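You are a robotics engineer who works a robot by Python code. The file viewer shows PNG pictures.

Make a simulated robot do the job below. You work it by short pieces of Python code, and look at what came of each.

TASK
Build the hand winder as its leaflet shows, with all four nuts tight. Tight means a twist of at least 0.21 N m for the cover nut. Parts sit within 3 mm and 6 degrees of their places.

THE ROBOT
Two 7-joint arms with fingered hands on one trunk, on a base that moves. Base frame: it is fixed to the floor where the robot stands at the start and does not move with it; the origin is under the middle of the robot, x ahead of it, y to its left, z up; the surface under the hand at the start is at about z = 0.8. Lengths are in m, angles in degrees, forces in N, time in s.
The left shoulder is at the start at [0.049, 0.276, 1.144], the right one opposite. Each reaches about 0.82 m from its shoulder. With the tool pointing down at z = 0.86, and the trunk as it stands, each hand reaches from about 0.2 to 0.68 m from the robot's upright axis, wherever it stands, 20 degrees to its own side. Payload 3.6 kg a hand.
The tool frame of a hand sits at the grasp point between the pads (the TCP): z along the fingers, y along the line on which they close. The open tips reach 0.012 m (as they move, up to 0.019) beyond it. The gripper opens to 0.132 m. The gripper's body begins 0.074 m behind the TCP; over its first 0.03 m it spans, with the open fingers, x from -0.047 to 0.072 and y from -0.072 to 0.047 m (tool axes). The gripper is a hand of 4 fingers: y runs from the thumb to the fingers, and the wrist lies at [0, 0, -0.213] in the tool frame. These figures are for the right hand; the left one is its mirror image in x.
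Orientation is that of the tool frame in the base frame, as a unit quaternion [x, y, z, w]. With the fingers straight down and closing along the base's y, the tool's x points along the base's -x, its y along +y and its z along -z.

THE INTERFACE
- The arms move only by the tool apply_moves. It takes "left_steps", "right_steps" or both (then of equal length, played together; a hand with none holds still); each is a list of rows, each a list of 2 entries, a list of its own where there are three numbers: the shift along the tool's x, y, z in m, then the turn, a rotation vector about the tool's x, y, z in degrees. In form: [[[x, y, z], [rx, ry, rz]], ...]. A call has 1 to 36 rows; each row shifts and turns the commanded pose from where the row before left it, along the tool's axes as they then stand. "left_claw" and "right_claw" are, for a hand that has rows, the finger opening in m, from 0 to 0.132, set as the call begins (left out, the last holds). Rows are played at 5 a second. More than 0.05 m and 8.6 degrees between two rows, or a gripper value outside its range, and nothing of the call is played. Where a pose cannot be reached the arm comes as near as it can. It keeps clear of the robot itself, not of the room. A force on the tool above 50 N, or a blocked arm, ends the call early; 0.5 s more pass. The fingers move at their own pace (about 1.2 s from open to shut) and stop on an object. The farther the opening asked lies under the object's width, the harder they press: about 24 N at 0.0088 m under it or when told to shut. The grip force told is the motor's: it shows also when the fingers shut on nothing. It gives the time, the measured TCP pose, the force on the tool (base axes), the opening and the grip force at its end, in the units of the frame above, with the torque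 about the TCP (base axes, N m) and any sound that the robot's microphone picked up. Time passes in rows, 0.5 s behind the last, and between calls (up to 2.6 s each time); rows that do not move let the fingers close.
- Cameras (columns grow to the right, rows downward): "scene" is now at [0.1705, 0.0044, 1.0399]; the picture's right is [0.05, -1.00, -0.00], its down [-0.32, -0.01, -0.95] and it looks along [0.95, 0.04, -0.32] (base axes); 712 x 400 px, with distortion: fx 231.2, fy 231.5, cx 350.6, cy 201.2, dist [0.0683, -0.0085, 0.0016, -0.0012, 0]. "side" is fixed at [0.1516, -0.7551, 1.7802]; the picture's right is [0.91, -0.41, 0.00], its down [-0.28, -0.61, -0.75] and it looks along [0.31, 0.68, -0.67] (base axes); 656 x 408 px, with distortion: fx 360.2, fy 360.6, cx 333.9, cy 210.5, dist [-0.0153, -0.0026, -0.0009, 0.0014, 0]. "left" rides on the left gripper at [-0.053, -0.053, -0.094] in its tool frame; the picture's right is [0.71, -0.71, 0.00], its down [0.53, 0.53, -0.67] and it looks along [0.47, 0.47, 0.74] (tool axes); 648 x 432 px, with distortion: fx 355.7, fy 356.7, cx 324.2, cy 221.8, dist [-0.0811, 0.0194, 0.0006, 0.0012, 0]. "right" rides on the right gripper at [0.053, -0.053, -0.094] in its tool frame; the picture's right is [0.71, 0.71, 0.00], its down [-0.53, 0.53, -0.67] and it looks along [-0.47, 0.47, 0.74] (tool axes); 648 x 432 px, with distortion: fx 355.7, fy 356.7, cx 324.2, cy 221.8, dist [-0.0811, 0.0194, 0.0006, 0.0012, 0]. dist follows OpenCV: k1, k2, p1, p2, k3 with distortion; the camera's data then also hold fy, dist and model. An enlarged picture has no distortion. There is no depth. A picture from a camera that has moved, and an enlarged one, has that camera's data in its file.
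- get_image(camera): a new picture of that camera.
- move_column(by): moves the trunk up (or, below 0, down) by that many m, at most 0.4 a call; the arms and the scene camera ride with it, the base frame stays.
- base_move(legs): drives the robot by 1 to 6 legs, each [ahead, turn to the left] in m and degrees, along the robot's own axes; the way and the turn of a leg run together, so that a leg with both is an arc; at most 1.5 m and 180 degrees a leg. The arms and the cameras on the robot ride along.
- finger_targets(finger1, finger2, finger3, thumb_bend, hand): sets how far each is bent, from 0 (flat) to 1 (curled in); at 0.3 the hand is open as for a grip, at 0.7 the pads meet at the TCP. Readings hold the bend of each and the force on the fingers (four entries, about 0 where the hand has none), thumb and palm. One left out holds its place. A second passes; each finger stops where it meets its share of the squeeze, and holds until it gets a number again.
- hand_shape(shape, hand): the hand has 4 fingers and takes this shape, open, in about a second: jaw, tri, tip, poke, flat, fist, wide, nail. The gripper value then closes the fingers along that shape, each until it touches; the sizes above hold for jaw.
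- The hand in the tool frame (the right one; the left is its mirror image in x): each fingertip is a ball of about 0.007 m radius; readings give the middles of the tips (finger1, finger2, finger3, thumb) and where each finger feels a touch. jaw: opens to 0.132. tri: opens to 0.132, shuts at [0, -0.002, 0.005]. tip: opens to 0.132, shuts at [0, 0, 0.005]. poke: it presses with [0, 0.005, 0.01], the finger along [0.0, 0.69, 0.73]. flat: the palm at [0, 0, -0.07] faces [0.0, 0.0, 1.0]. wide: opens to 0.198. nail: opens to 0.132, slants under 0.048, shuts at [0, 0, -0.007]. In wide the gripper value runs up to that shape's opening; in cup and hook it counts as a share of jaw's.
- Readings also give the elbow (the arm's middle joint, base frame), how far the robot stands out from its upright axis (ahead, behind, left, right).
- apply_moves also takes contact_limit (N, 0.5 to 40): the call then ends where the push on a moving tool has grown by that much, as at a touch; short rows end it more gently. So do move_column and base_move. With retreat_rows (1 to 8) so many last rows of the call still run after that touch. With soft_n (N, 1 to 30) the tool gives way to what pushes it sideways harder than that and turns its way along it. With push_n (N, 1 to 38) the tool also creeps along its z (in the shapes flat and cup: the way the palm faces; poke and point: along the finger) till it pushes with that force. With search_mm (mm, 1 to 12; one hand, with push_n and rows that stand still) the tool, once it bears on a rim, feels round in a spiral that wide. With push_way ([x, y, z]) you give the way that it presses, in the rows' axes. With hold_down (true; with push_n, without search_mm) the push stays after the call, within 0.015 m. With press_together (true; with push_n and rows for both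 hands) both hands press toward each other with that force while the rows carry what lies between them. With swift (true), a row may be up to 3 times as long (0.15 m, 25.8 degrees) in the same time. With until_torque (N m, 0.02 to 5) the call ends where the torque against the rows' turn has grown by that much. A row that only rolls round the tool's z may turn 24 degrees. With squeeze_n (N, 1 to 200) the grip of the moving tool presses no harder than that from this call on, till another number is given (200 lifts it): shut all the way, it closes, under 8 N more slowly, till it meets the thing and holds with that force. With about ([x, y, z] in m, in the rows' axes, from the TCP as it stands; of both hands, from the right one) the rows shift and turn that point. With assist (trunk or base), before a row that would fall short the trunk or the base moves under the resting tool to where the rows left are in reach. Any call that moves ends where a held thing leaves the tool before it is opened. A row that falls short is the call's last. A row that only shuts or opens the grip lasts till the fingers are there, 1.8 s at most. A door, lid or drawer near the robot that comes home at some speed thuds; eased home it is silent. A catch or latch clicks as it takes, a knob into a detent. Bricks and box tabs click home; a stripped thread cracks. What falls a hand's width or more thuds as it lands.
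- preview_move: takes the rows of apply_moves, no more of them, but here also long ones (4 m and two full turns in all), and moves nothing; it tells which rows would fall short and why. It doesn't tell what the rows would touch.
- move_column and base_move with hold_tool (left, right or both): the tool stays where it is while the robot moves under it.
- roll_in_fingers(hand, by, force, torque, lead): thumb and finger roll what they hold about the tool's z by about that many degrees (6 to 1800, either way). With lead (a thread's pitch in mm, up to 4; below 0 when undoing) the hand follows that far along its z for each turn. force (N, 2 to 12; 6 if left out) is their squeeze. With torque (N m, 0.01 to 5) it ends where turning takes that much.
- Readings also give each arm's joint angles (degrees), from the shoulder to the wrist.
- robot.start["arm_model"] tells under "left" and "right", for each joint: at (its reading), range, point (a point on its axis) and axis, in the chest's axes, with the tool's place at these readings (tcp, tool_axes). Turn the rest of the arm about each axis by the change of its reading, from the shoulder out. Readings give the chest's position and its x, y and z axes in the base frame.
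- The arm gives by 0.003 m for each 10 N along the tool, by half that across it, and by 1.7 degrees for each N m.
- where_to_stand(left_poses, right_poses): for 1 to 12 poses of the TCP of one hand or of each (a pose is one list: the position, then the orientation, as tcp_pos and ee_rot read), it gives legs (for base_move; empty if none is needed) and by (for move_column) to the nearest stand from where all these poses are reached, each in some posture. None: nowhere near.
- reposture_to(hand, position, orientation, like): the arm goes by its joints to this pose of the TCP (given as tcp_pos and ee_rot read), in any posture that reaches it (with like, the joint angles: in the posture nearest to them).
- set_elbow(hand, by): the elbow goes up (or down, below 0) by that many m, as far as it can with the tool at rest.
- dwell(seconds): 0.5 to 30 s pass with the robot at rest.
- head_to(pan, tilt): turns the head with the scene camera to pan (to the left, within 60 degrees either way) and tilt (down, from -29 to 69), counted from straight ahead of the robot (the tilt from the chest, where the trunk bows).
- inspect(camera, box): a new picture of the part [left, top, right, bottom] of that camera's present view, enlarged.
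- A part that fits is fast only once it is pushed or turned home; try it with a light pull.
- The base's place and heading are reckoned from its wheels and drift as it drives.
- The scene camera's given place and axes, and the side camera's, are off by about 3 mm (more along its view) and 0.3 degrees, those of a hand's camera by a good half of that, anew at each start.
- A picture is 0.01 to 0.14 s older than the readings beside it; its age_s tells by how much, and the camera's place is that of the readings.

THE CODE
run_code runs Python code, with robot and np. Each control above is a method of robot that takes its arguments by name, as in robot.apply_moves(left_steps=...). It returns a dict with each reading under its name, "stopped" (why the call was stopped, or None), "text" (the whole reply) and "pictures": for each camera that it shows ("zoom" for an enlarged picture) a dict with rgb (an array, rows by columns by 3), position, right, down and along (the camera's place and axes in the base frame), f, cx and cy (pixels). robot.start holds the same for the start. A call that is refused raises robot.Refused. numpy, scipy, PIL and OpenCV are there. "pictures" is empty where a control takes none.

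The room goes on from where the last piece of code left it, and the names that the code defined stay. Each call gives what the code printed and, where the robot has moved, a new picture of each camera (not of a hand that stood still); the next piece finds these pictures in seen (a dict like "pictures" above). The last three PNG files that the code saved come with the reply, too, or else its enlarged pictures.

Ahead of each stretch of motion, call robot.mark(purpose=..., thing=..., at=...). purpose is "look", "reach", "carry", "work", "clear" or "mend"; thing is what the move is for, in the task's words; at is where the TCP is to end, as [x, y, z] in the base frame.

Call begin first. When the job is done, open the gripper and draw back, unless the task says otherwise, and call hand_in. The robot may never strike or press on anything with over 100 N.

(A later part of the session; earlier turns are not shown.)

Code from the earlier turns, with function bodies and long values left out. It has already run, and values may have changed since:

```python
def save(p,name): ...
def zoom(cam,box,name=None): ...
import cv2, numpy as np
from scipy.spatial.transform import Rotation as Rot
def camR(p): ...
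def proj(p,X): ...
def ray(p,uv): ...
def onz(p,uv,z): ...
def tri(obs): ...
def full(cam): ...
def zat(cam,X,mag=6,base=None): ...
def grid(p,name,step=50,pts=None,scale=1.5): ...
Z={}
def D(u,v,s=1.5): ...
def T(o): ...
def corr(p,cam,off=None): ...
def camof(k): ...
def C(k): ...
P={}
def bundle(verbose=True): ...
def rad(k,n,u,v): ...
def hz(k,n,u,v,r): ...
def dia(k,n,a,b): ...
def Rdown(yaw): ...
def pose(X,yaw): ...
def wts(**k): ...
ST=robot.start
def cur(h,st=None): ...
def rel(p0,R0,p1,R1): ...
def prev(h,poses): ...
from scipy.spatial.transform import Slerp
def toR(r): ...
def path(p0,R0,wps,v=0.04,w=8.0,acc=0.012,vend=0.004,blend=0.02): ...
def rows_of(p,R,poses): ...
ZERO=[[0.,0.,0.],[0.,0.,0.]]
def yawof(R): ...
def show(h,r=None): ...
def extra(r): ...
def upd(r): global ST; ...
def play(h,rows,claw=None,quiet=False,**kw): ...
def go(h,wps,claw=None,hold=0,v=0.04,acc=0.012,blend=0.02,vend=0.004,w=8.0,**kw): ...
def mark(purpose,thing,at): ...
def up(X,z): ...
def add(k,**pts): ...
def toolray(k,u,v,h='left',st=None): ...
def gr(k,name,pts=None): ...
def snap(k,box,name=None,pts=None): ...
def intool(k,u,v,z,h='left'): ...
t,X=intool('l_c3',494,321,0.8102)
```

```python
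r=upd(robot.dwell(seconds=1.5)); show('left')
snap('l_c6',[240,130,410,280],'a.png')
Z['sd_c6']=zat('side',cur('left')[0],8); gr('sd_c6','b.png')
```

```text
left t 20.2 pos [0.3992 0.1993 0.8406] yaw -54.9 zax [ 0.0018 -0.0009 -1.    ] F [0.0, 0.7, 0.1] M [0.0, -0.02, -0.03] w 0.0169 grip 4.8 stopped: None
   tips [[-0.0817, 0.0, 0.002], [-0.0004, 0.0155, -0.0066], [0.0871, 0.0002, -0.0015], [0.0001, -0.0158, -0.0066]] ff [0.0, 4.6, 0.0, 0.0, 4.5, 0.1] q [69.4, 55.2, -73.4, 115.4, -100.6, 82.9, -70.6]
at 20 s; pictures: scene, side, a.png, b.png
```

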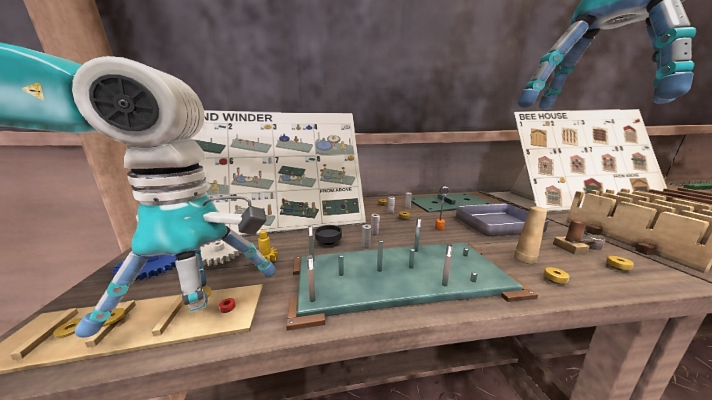

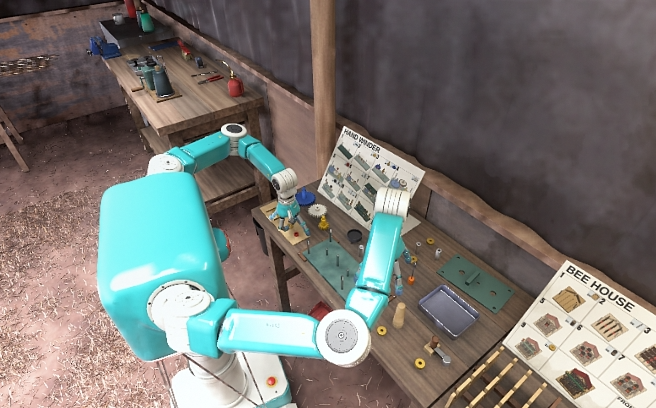

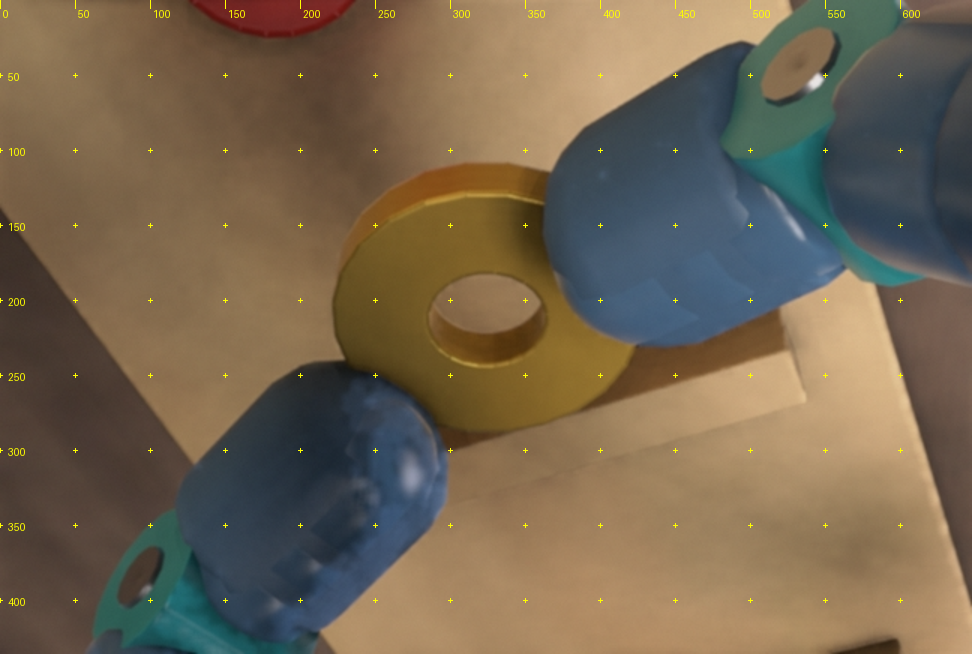

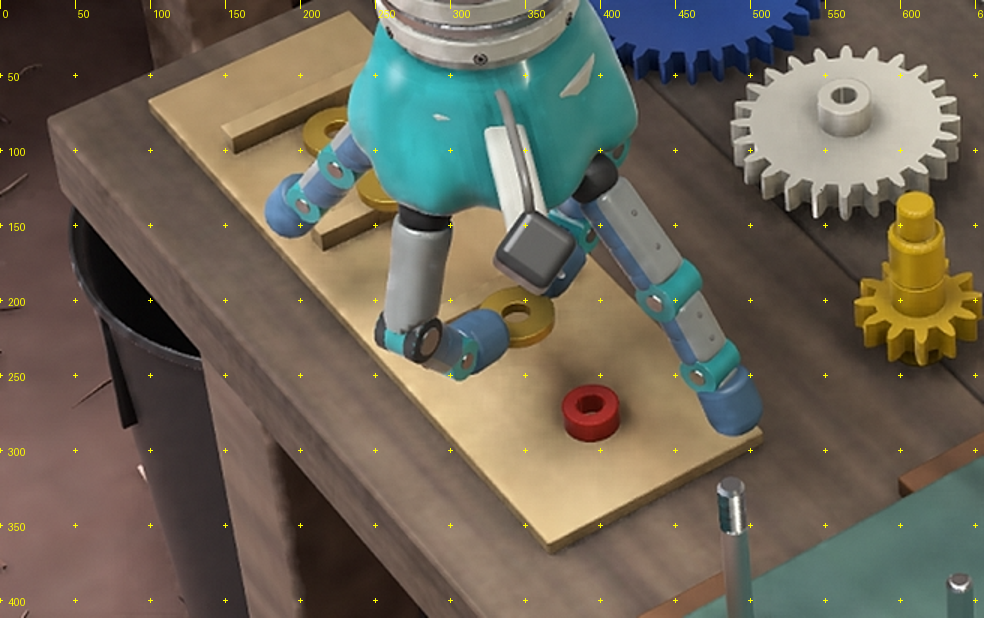

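```python
p,R=cur('left')
Xw,e=tri([(C('l_c6'),D(488,320)),(C('sd_c6'),D(517,317))]); print(R.inv().apply(Xw-p),e)
o,d=toolray('l_c6',488,320); 
for z in [-.004,-.002,0,.002]: print(z,o+d*(z-o[2])/d[2])
mark('carry','washer',up(P['A1'],0.828))
r=go('left',[(up(p,0.912),-55),(up(P['A1'],0.912),-55),(up(P['A1'],0.858),-55)],blend=0.025,v=0.03,acc=0.008,vend=0.003)
snap('l_d1',[240,110,410,260],'a.png',[P['A1']]); Z['sc_d1']=zat('scene',P['A1']); gr('sc_d1','b.png',[P['A1'],P['A2'],P['PNL']]); Z['sd_d1']=zat('side',P['A1'],8); gr('sd_d1','c.png',[P['A1'],P['A2'],P['PNL']])
```

```text
[0.0046 0.0048 0.0059] [np.float64(0.8), np.float64(0.8)]
-0.004 [-0.0003 -0.001  -0.004 ]
-0.002 [ 0.0009  0.0002 -0.002 ]
0 [0.002  0.0013 0.    ]
0.002 [0.0032 0.0024 0.002 ]
   >> left joints allow a turn about the tool's z of: [90.0, -250.0]
left t 23.5 pos [0.4796 0.0348 0.8564] yaw -55.4 zax [-0.0035  0.0019 -1.    ] F [0.1, -0.5, 0.1] M [0.01, 0.02, -0.01] w 0.0169 grip 4.7 stopped: None
   tips [[-0.0804, 0.0002, 0.0022], [-0.0004, 0.0155, -0.0066], [0.0871, 0.0002, -0.0015], [0.0001, -0.0158, -0.0066]] ff [0.0, 4.3, 0.0, 0.0, 4.3, 0.0] q [82.1, 23.7, -74.5, 79.1, -96.9, 85.8, -74.6]
at 24 s; pictures: scene, left, side, a.png, b.png, c.png
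```

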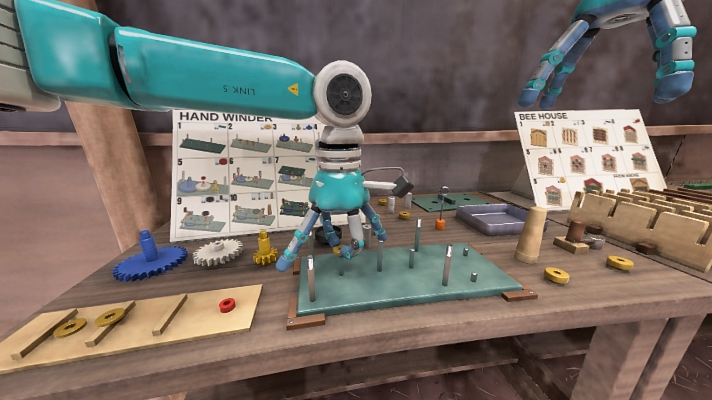

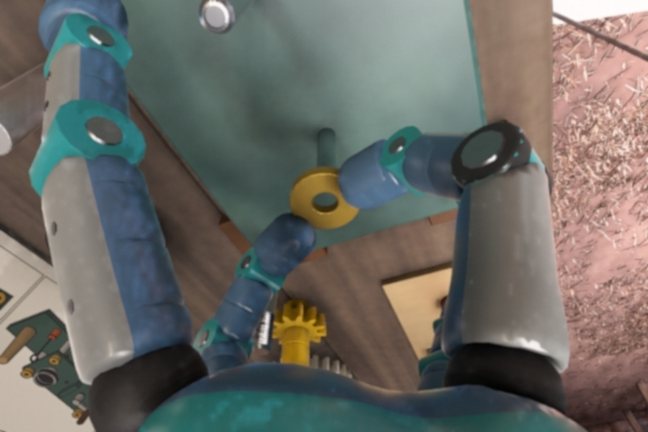

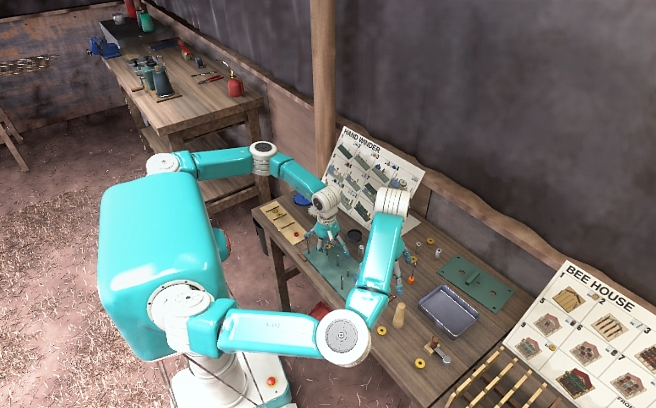

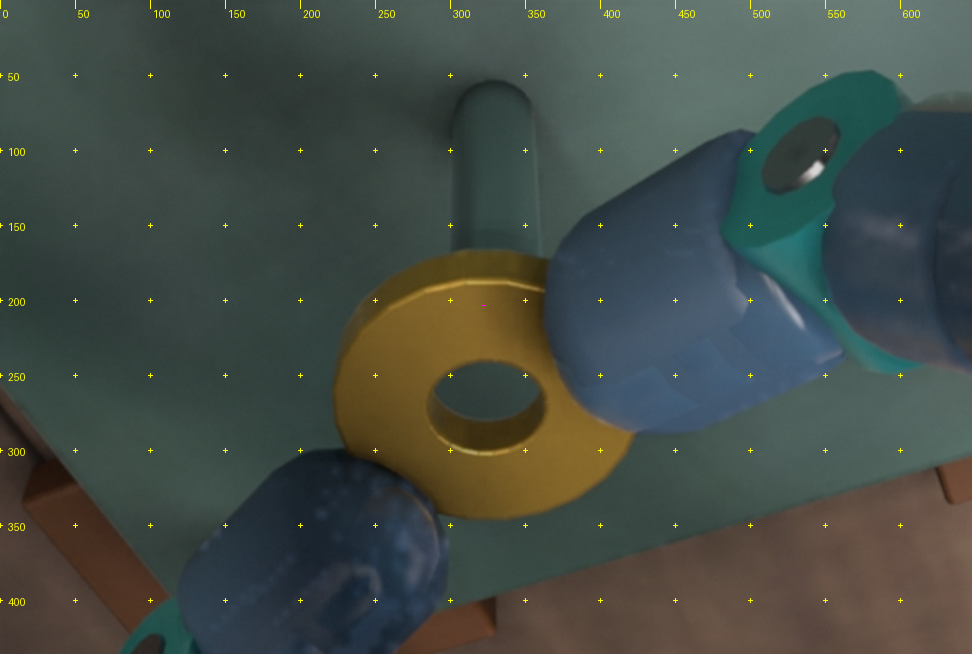

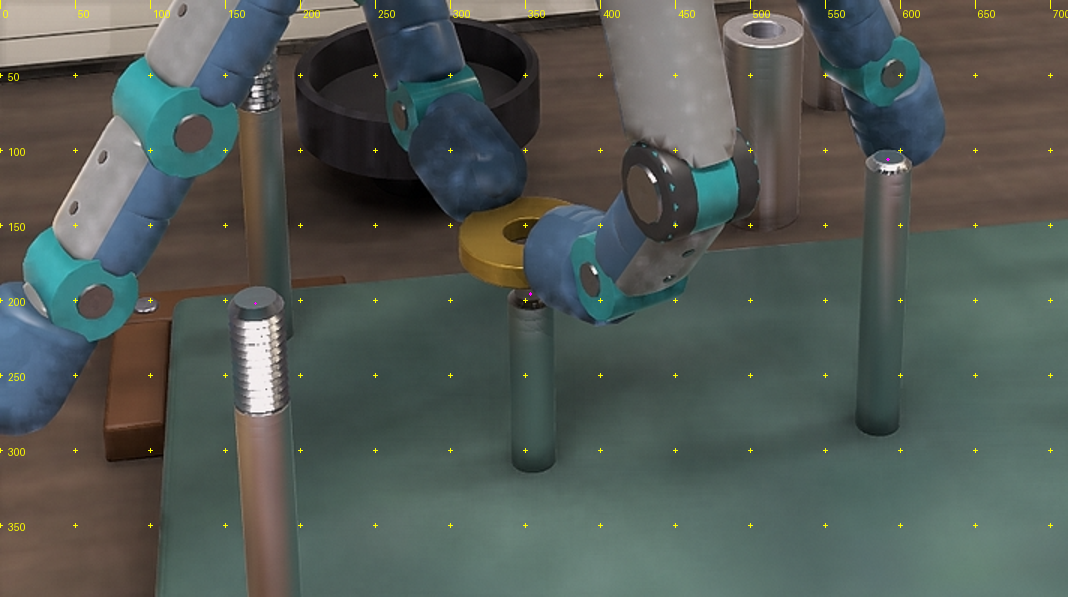

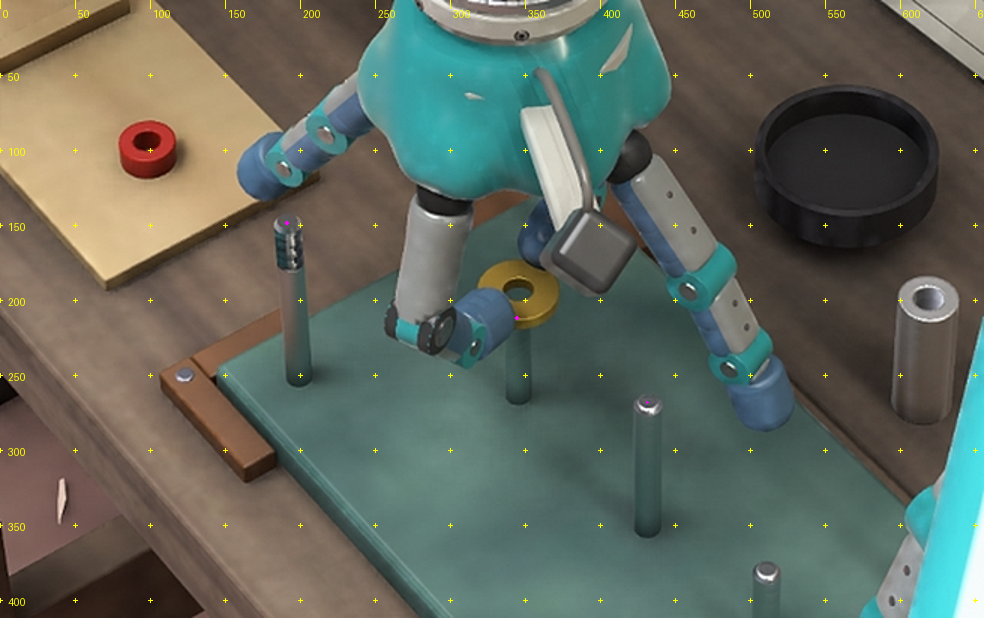

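```python
def offs(X,obs):
    "horizontal shift that brings the held part's axis on the target's axis; obs=[(key,(u,v) part,(u,v) target or None)]"
    A=[];b=[]
    for k,a,t in obs:
        q=C(k); o,d1=ray(q,D(*a)); d2=ray(q,D(*t))[1] if t is not None else np.array(X)-o
        h1=d1[:2]/np.linalg.norm(d1[:2]); h2=d2[:2]/np.linalg.norm(d2[:2]); L=np.linalg.norm((np.array(X)-o)[:2])
        n=np.array([-h1[1],h1[0]]); dist=np.linalg.norm(np.array(X)-o); wgt=1/np.hypot(0.1e-3,1.2*dist/q['f'])
        A.append(n*wgt); b.append(L*(n@h2)*wgt); print('   ',k,'n',n,'mm %.2f'%(1000*L*(n@h2)))
    s=np.linalg.lstsq(np.array(A),np.array(b),rcond=None)[0]; print('    shift mm',s*1000); return np.r_[s,0]
dl=offs(P['A1'],[('l_d1',(486.5,407),(496.5,240)),('sc_d1',(527.5,231),(531,296)),('sd_d1',(518,289),(518,395))])
def shift(h,d,n=1):
    R=cur(h)[1]; t=R.inv().apply(d)/n; return [[[float(x) for x in t],[0.,0.,0.]]]*n
r=play('left',shift('left',dl)+[ZERO])
snap('l_d2',[240,110,410,260],'a.png'); Z['sc_d2']=zat('scene',P['A1']); gr('sc_d2','b.png')
```

```text
l_d1 n [-0.9848  0.1737] mm 0.96
    sc_d1 n [-0.0976  0.9952] mm -0.41
    sd_d1 n [-0.9232  0.3844] mm 0.77
    shift mm [-1.0611 -0.5213]
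   >> left joints allow a turn about the tool's z of: [90.0, -250.0]
left t 24.0 pos [0.4782 0.0334 0.8579] yaw -55.4 zax [-0.0035  0.0019 -1.    ] F [-0.5, 0.2, 0.2] M [-0.01, 0.03, 0.02] w 0.0169 grip 4.7 stopped: None
   tips [[-0.0804, 0.0002, 0.0022], [-0.0004, 0.0155, -0.0066], [0.0871, 0.0002, -0.0015], [0.0001, -0.0158, -0.0066]] ff [0.0, 4.4, 0.0, 0.0, 4.3, 0.1] q [82.1, 23.7, -74.5, 79.2, -96.9, 85.9, -74.3]
at 24 s; pictures: scene, side, a.png, b.png
```

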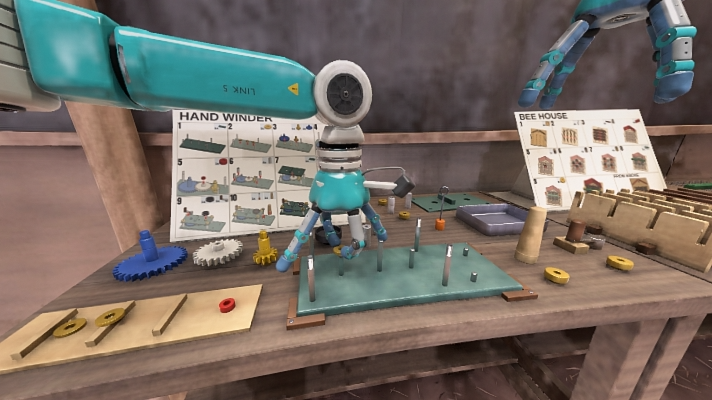

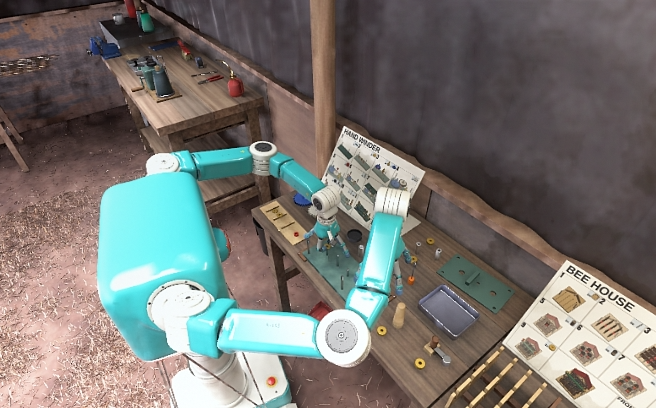

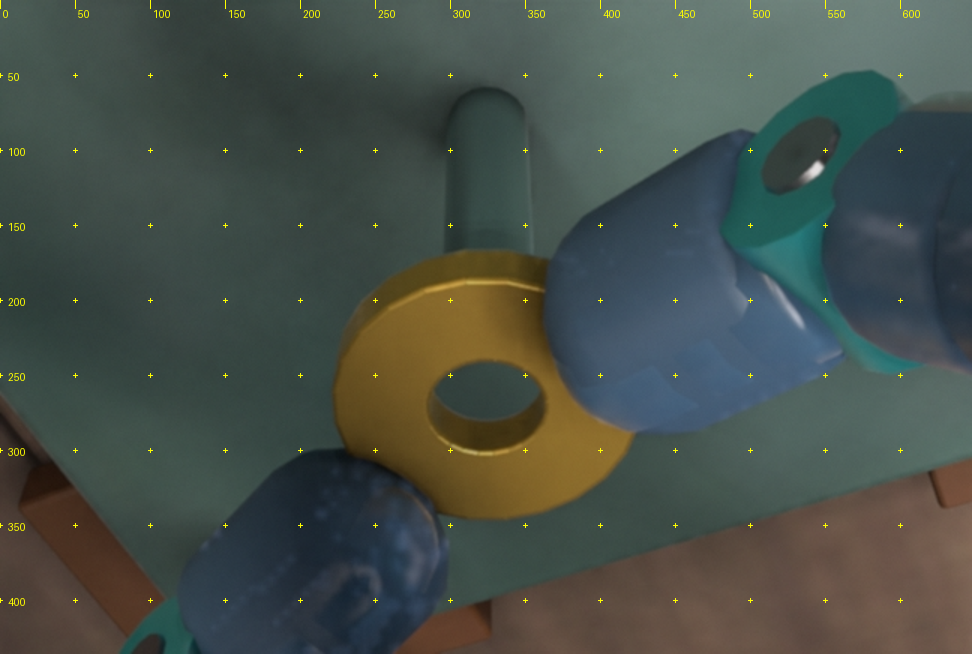

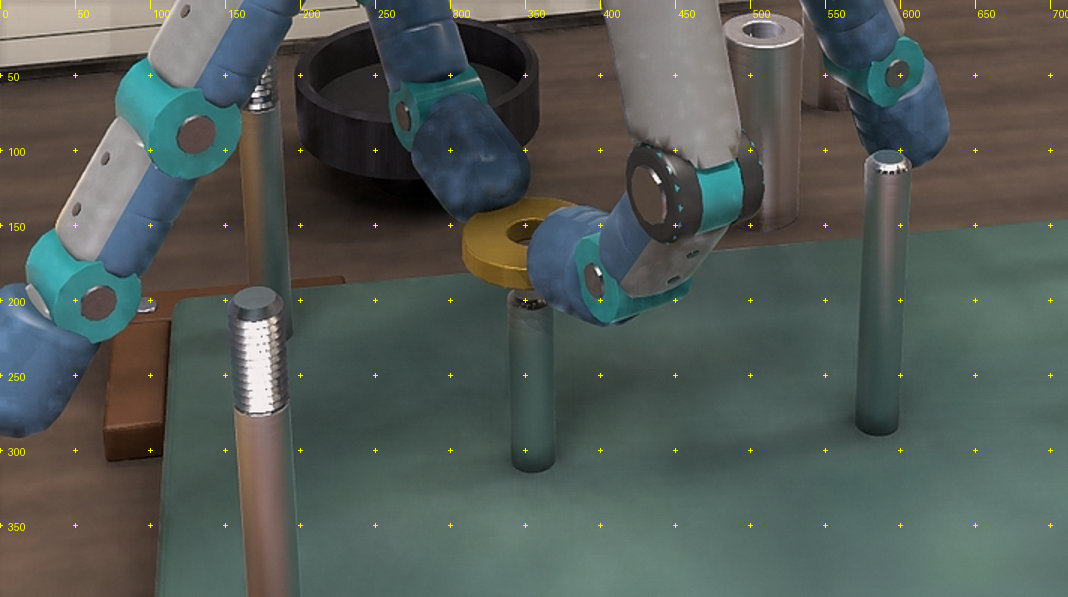

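```python
EST={}
def raw(h,st=None):
    st=st or ST
    return np.array(st[h+'_tcp_pos'],float),Rot.from_quat(st[h+'_ee_rot'])
def cur(h,st=None):
    if st is not None or h not in EST: return raw(h,st)
    return EST[h]['p'].copy(),EST[h]['R']
EST['left']=dict(p=np.array([0.4783,0.0338,0.8572]),R=Rdown(-55.3)*Rot.identity(),var=np.ones(3)*0.5e-3**2)
EST['left']['R']=Slerp([0,1],Rot.concatenate([raw('left')[1],Rdown(-55.3)]))(0.4)
EST['right']=dict(p=raw('right')[0],R=raw('right')[1],var=np.ones(3)*0.6e-3**2)
def filt(h,rows,r,loose):
    e=EST[h]; p,R=e['p'].copy(),e['R']; L=0; ang=0
    for t,w in rows:
        p=p+R.apply(t); R=R*Rot.from_rotvec(np.radians(w)); L+=np.linalg.norm(t); ang+=np.linalg.norm(w)
    pm,Rm=raw(h,r); var=e['var']+(0.002*L)**2+(0.05e-3)**2
    if loose:
        d=p-e['p']; var=var+np.array([0,0,.02])**2+(np.abs(d)**2 if r['stopped'] else 0)
        if 'search' in loose or 'soft' in loose: var=var+0.003**2
    if np.linalg.norm(pm-p)>0.004 and not loose: var=var+0.004**2; print('   !! off chain',pm-p)
    K=var/(var+0.7e-3**2); e['p']=p+K*(pm-p); e['var']=var*(1-K)
    dv=(R.inv()*Rm).as_rotvec(); g=0.3 if (L>0.02 or ang>2) else 0.15
    if np.degrees(np.linalg.norm(dv))>1.0: g=1.0
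    e['R']=R*Rot.from_rotvec(dv*g)
def reinit(h):
    p,R=raw(h); EST[h]=dict(p=p,R=R,var=np.ones(3)*0.7e-3**2)
def play(h,rows,claw=None,quiet=False,**kw):
    for i in range(0,len(rows),36):
        a={h+'_steps':rows[i:i+36]}
        if claw is not None and i==0: a[h+'_claw']=float(claw)
        r=upd(robot.apply_moves(**a,**kw))
        loose=' '.join([k for k in kw if k in('push_n','search_mm','soft_n')]+(['stop'] if r['stopped'] else []))
        filt(h,rows[i:i+36],r,loose)
        if r['stopped']: break
    if not quiet: show(h)
    return r
def show(h,r=None):
    r=r or ST; p,R=raw(h,r); pe,Re=cur(h)
    print(h,'t',r['clock'],'read',p,'est',pe,'yaw %.1f'%yawof(R),'zax',R.apply([0,0,1])[:2],'F',r[h+'_ft_force'],'M',r[h+'_moment'],'w',r[h+'_width'],'grip',r[h+'_finger_force'],'stopped:',r['stopped'])
    print('   tips',np.array(r[h+'_fingertips']).tolist(),'ff',r[h+'_finger forces'],'q',r[h+'_joint angles'])
def dz(d,step=0.005):
    n=max(int(np.ceil(abs(d)/step)),1); return [[[0.,0.,float(d/n)],[0.,0.,0.]]]*n
r=play('left',dz(0.015,0.003)+dz(0.014,0.005),contact_limit=2.5)
snap('l_d3',[240,110,410,260],'a.png'); Z['sc_d3']=zat('scene',P['A1']); gr('sc_d3','b.png')
```

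```text
>> left joints allow a turn about the tool's z of: [90.0, -250.0]
   >> stopped in row 5 (left hand): the force on the tool changed by as much as was asked; the commanded pose now lies on the row's line, as far along as the tool got
left t 25.5 read [0.4786 0.0322 0.8494] est [0.4784 0.0333 0.8494] yaw -55.4 zax [-0.0035  0.0019] F [0.5, -0.1, 0.3] M [-0.01, 0.01, -0.02] w 0.0175 grip 5.3 stopped: stopped in row 5 (left hand): the force on the tool changed by as much as was asked; the commanded pose now lies on the row's line, as far along as the tool got
   tips [[-0.0804, 0.0002, 0.0022], [-0.0004, 0.0155, -0.0066], [0.0871, 0.0002, -0.0015], [0.0004, -0.0149, -0.0075]] ff [0.1, 4.5, 0.1, 0.0, 4.2, 0.1] q [81.5, 23.3, -75.1, 78.9, -97.5, 85.1, -74.4]
at 26 s; pictures: scene, left, side, a.png, b.png
```

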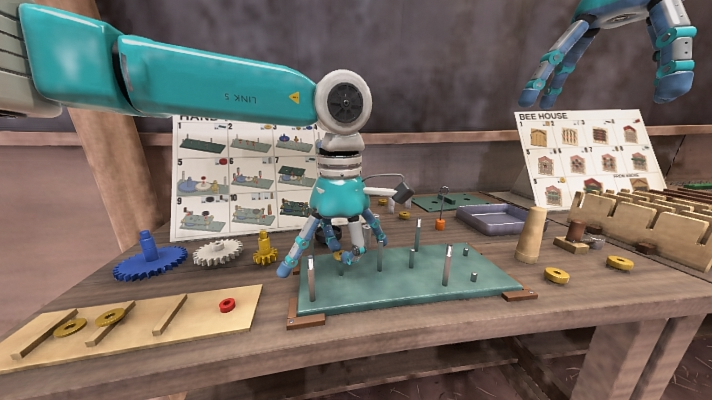

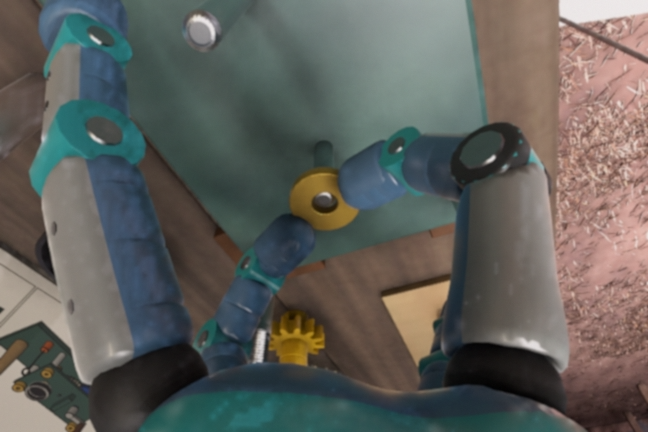

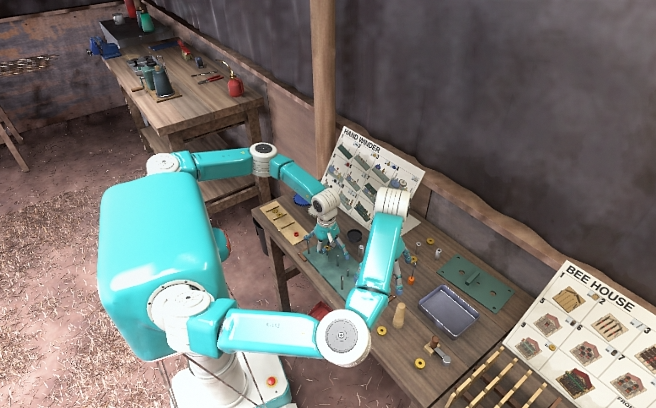

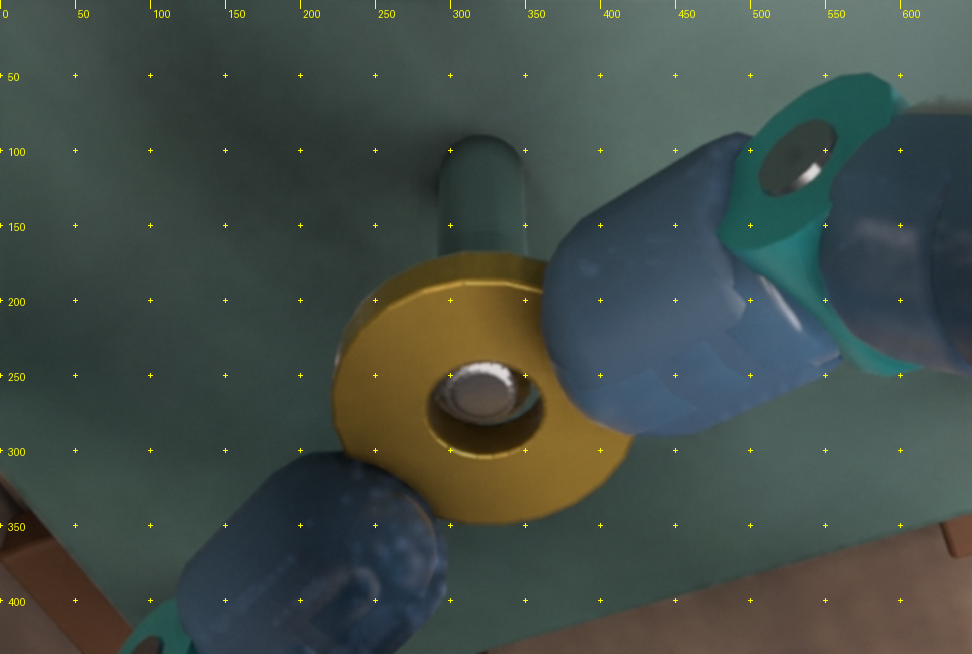

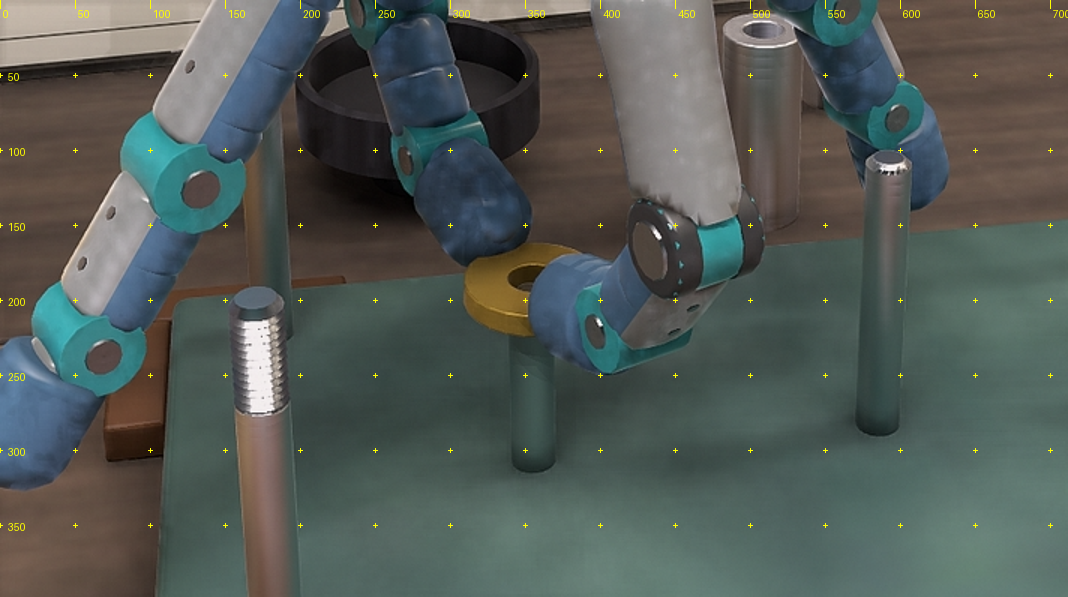

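```python
r=play('left',shift('left',np.array([0.0005,-0.0001,0]))+dz(0.008,0.002)+dz(0.013,0.0045),contact_limit=4)
snap('l_d4',[240,110,410,260],'a.png'); Z['sc_d4']=zat('scene',P['A1']); gr('sc_d4','b.png')
```

```text
>> left joints allow a turn about the tool's z of: [90.0, -250.0]
left t 27.5 read [0.478  0.0329 0.8279] est [0.4786 0.0331 0.8281] yaw -55.4 zax [-0.0035  0.0019] F [0.1, -0.2, 0.5] M [-0.02, 0.01, 0.01] w 0.0175 grip 5.2 stopped: None
   tips [[-0.0804, 0.0002, 0.0022], [-0.0004, 0.0155, -0.0066], [0.0871, 0.0002, -0.0015], [0.0004, -0.0149, -0.0075]] ff [0.0, 4.5, 0.1, 0.0, 4.3, 0.0] q [79.8, 22.5, -76.4, 77.8, -99.0, 83.2, -74.9]
at 28 s; pictures: scene, left, side, a.png, b.png
```

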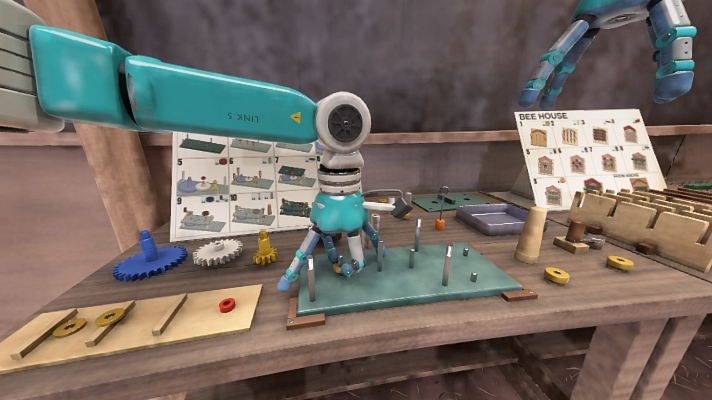

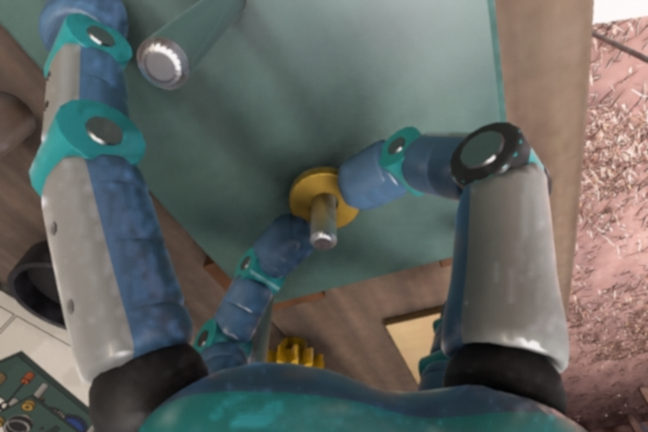

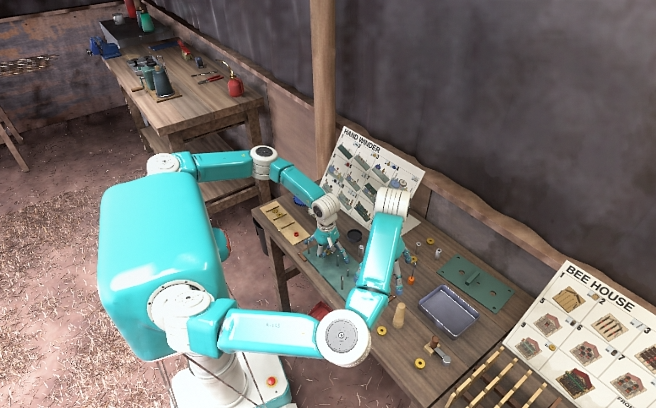

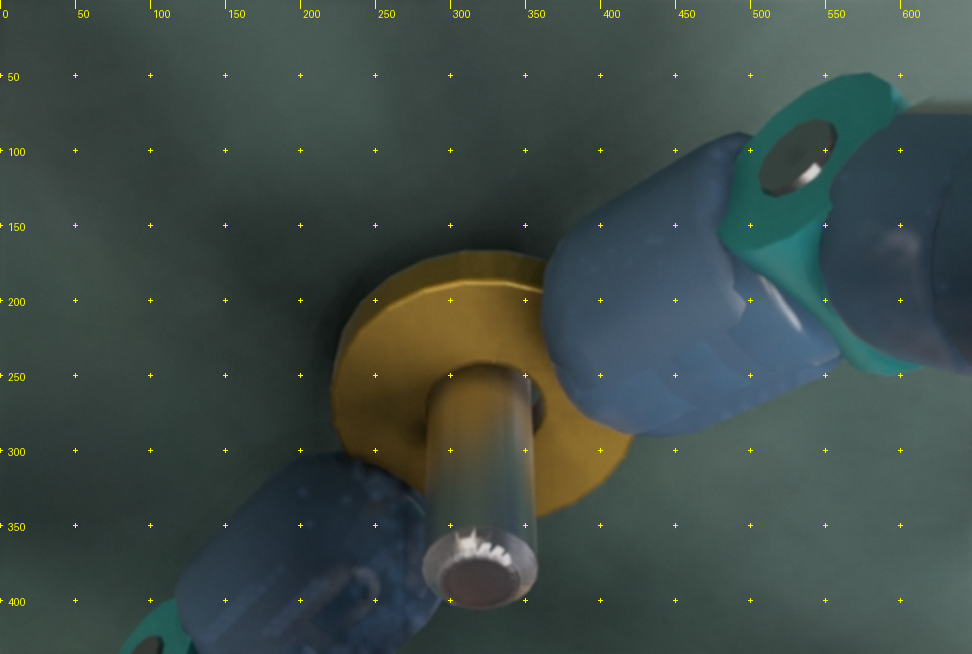

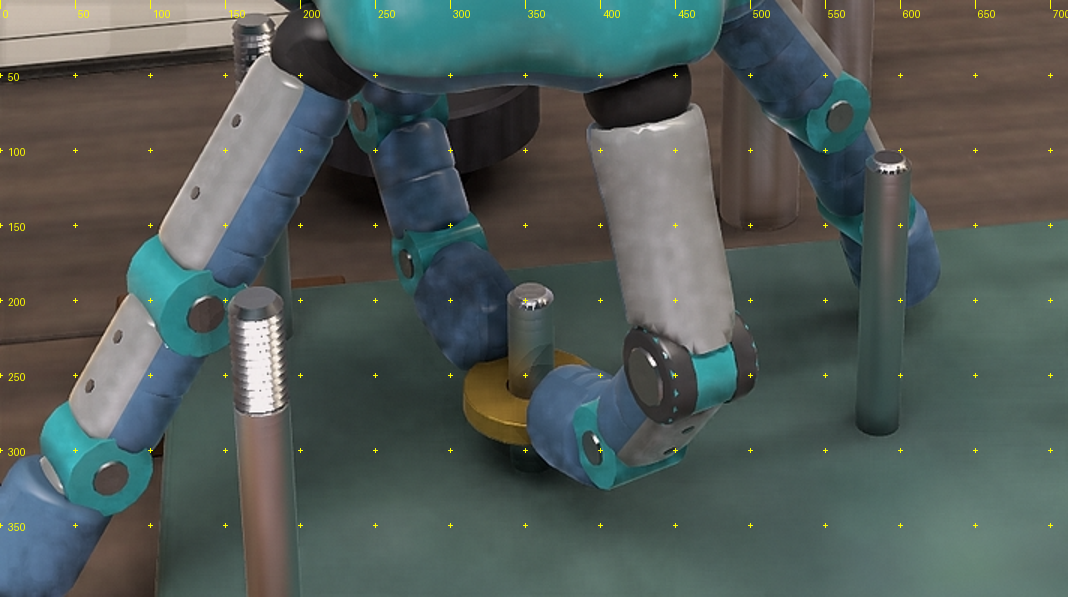

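```python
def extra(r):
    known=('left_','right_','clock','trunk travel','robot x','stands out','chest ','head pan','at ','left joints allow','right joints allow')
    for l in r['text'].split('\n'):
        if l.strip() and not l.startswith(known): print('   >>',l)
p,R=cur('left')
mark('clear','washer',up(p,0.91))
r=play('left',[ZERO]*2,claw=0.034,quiet=True)
mark('reach','washer',up(P['W2'],0.8145))
r=go('left',[(up(p,0.912),-55.3),(up([0.405,0.25],0.912),-77.5),(up(P['W2'],0.86),-77.5),(up(P['W2'],0.828),-77.5)],blend=0.025)
snap('l_e1',[220,90,430,270],'a.png',[P['W2'],P['W3']]); Z['sc_e1']=zat('scene',P['A1']); gr('sc_e1','b.png')
```

```text
left t 32.5 read [0.3888 0.3021 0.8264] est [0.3892 0.3021 0.827 ] yaw -77.2 zax [ 0.0059 -0.0022] F [-0.2, -0.7, 0.1] M [0.0, -0.01, 0.01] w 0.0337 grip 0.0 stopped: None
   tips [[-0.0938, 0.0007, -0.0076], [0.0008, 0.0229, -0.0069], [0.0961, 0.0003, -0.0095], [0.0002, -0.024, -0.0073]] ff [0.0, 0.0, 0.0, 0.0, 0.0, 0.1] q [61.1, 71.6, -71.4, 119.0, -100.8, 76.8, -106.0]
at 33 s; pictures: scene, left, side, a.png, b.png
```

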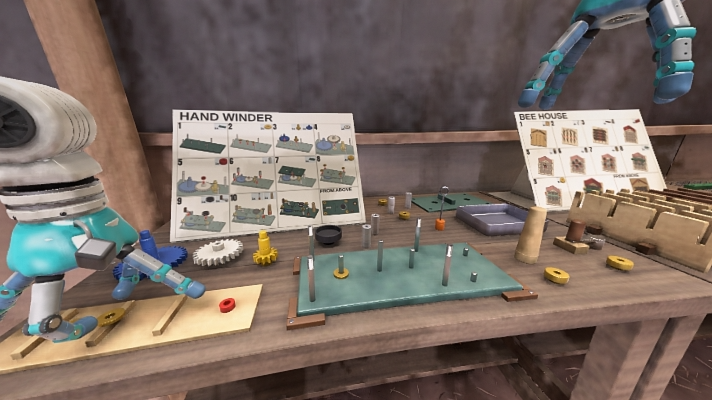

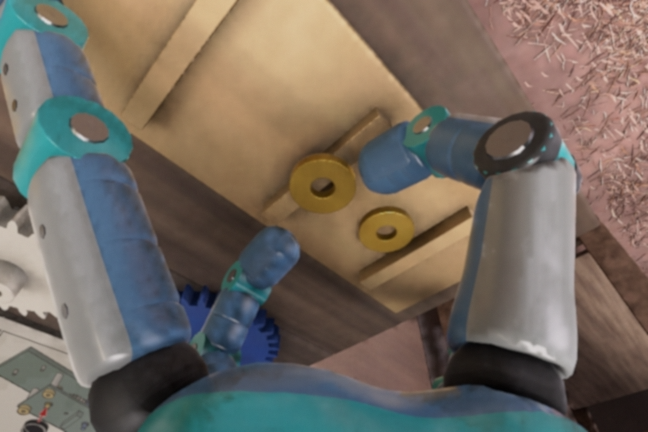

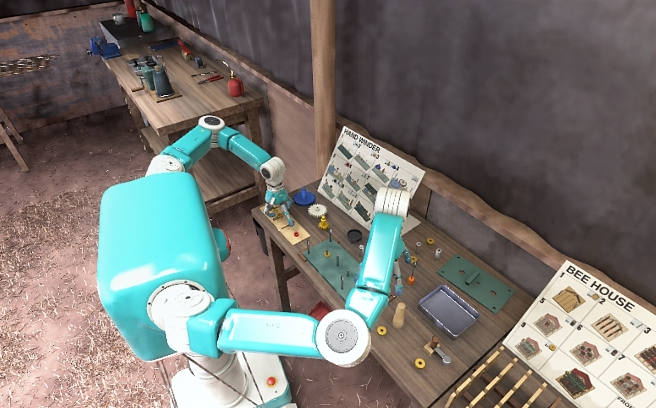

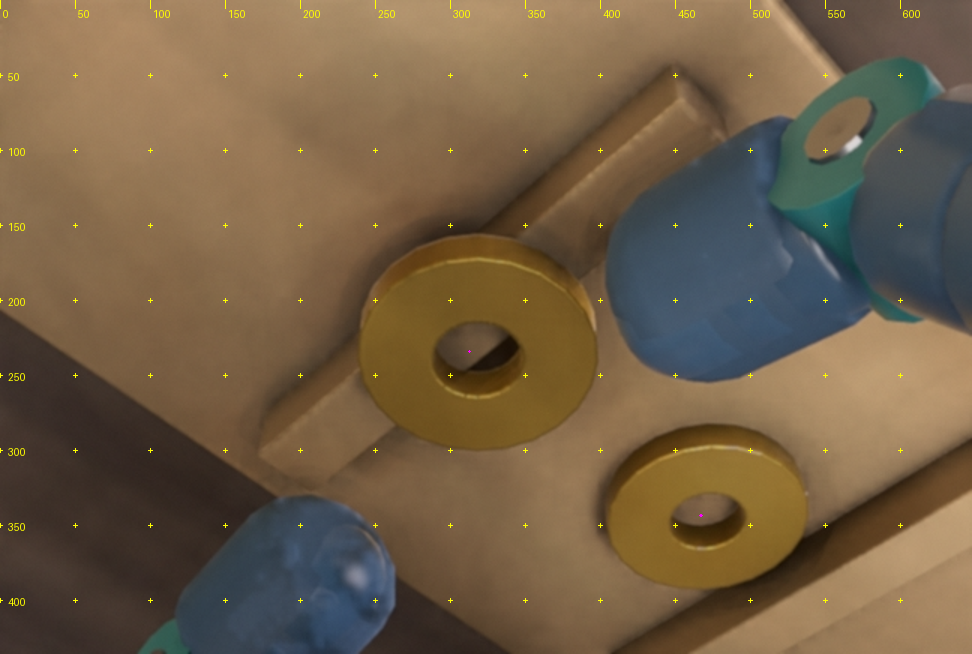

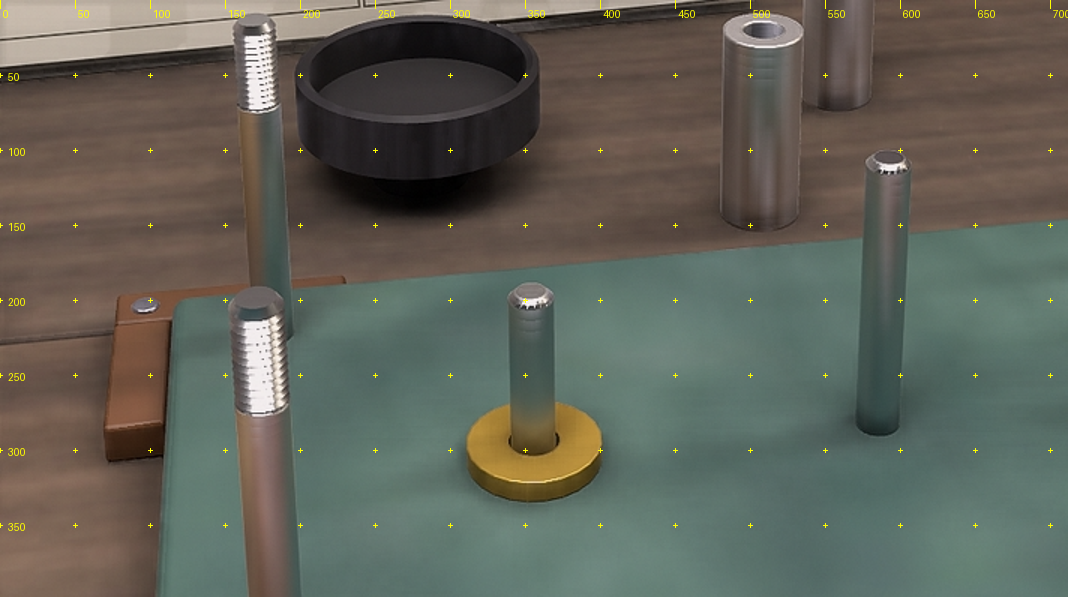

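```python
def intool(k,u,v,z,h='left'):
    "point in the tool frame, free of the reading's noise; z = its height in the room"
    o,d=toolray(k,u,v,h,ST); p,R=cur(h)
    dw=R.apply(d); ow=p+R.apply(o); s=(z-ow[2])/dw[2]; return o+s*d, ow+s*dw
for nm,u,v,z in [('W2',479,360,.8182),('W3',708,521,.8102),('rail a',259,455,.8142),('rail b',678,100,.8142),('rail c',312,488,.8142),('r3',640,654,.8142),('r3',972,492,.8142)]:
    print(nm,*intool('l_e1',u,v,z))
```

```text
W2 [0.0015 0.0014 0.0088] [0.3903 0.3039 0.8182]
W3 [0.0421 0.0031 0.0168] [0.3831 0.3439 0.8102]
rail a [-0.0044  0.03    0.0129] [0.4195 0.3043 0.8142]
rail b [-0.0041 -0.0293  0.0128] [0.3615 0.2917 0.8142]
rail c [0.003  0.0296 0.0128] [0.4175 0.3114 0.8142]
r3 [0.0513 0.022  0.0128] [0.3995 0.3569 0.8142]
r3 [ 0.0563 -0.023   0.0127] [0.3545 0.352  0.8142]
at 33 s; pictures: none, as the robot has not moved
```

```python
r=play('left',[[[0.0012,0.0014,0.003],[0,0,0]],[[0,0,0.005],[0,0,0]],[[0,0,0.003],[0,0,0]]],quiet=True)
r=play('left',[ZERO]*3,push_n=2)
snap('l_e2',[240,130,410,280],'a.png')
```

```text
left t 34.5 read [0.3905 0.3031 0.8128] est [0.3902 0.3032 0.8128] yaw -77.2 zax [ 0.0059 -0.0022] F [0.4, -0.1, 0.0] M [0.01, 0.01, 0.0] w 0.0341 grip 0.1 stopped: None
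   tips [[-0.0938, 0.0007, -0.0076], [0.0008, 0.0229, -0.0069], [0.0961, 0.0003, -0.0095], [0.0002, -0.024, -0.0073]] ff [0.0, 0.1, 0.0, 0.0, 0.5, 0.0] q [59.9, 70.9, -72.1, 118.0, -102.2, 75.7, -106.3]
at 34 s; pictures: scene, left, side, a.png
```

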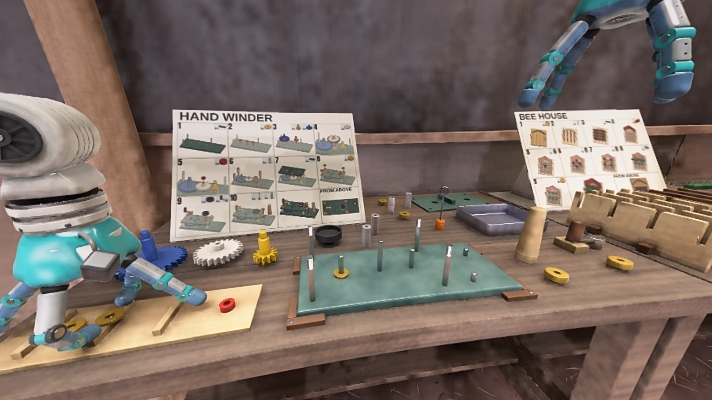

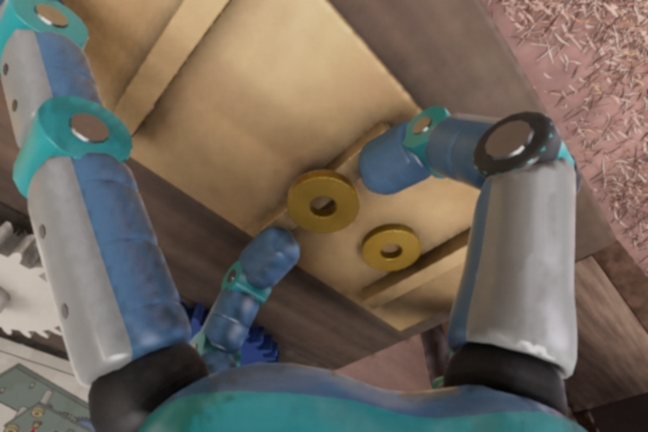

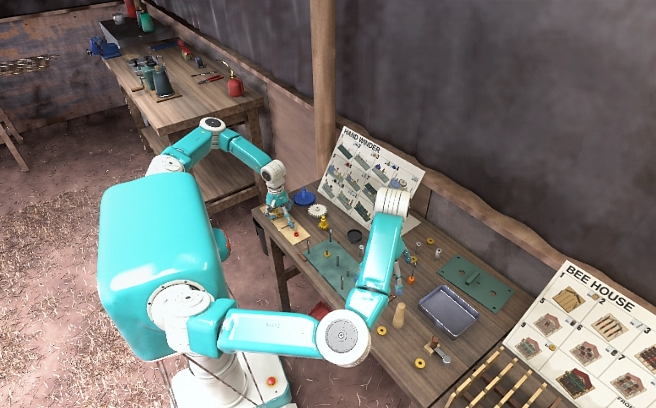

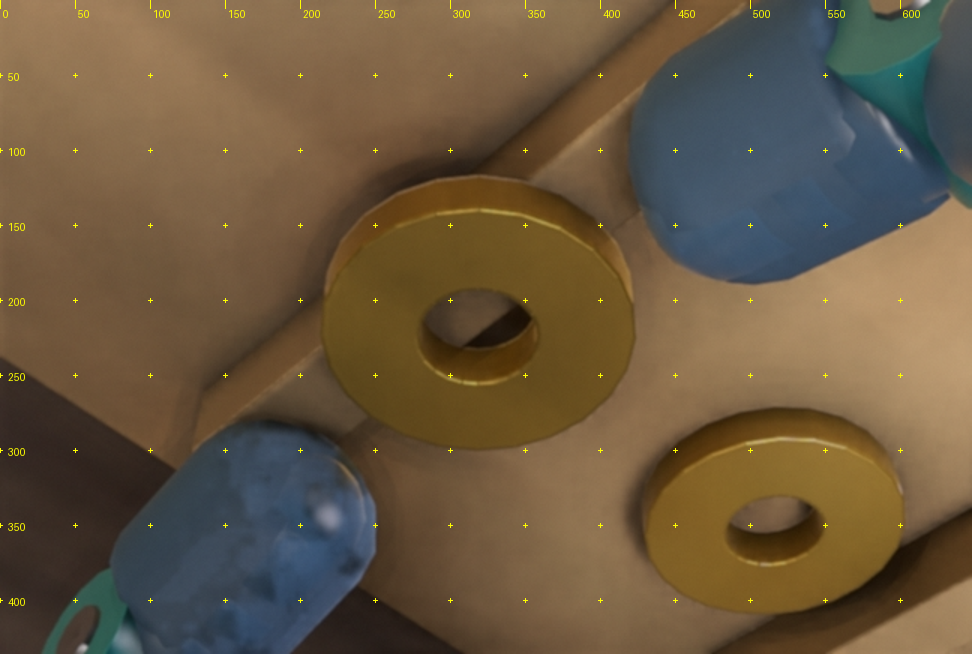

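```python
r=play('left',[ZERO]*5,claw=0.0,squeeze_n=5,push_n=2)
snap('l_e3',[240,130,410,280],'a.png')
```

```text
left t 36.4 read [0.3896 0.3027 0.8134] est [0.39   0.3031 0.8134] yaw -77.2 zax [ 0.0059 -0.0022] F [-0.4, 0.6, 1.8] M [0.0, -0.01, -0.02] w 0.0191 grip 5.7 stopped: None
   tips [[-0.0874, 0.0002, -0.0017], [0.0001, 0.0162, -0.0075], [0.0857, -0.0006, -0.0019], [-0.0006, -0.0166, -0.0069]] ff [0.0, 5.0, 0.0, 0.1, 4.7, 0.0] q [59.8, 71.0, -72.1, 118.1, -102.2, 75.7, -106.3]
at 36 s; pictures: scene, left, side, a.png
```

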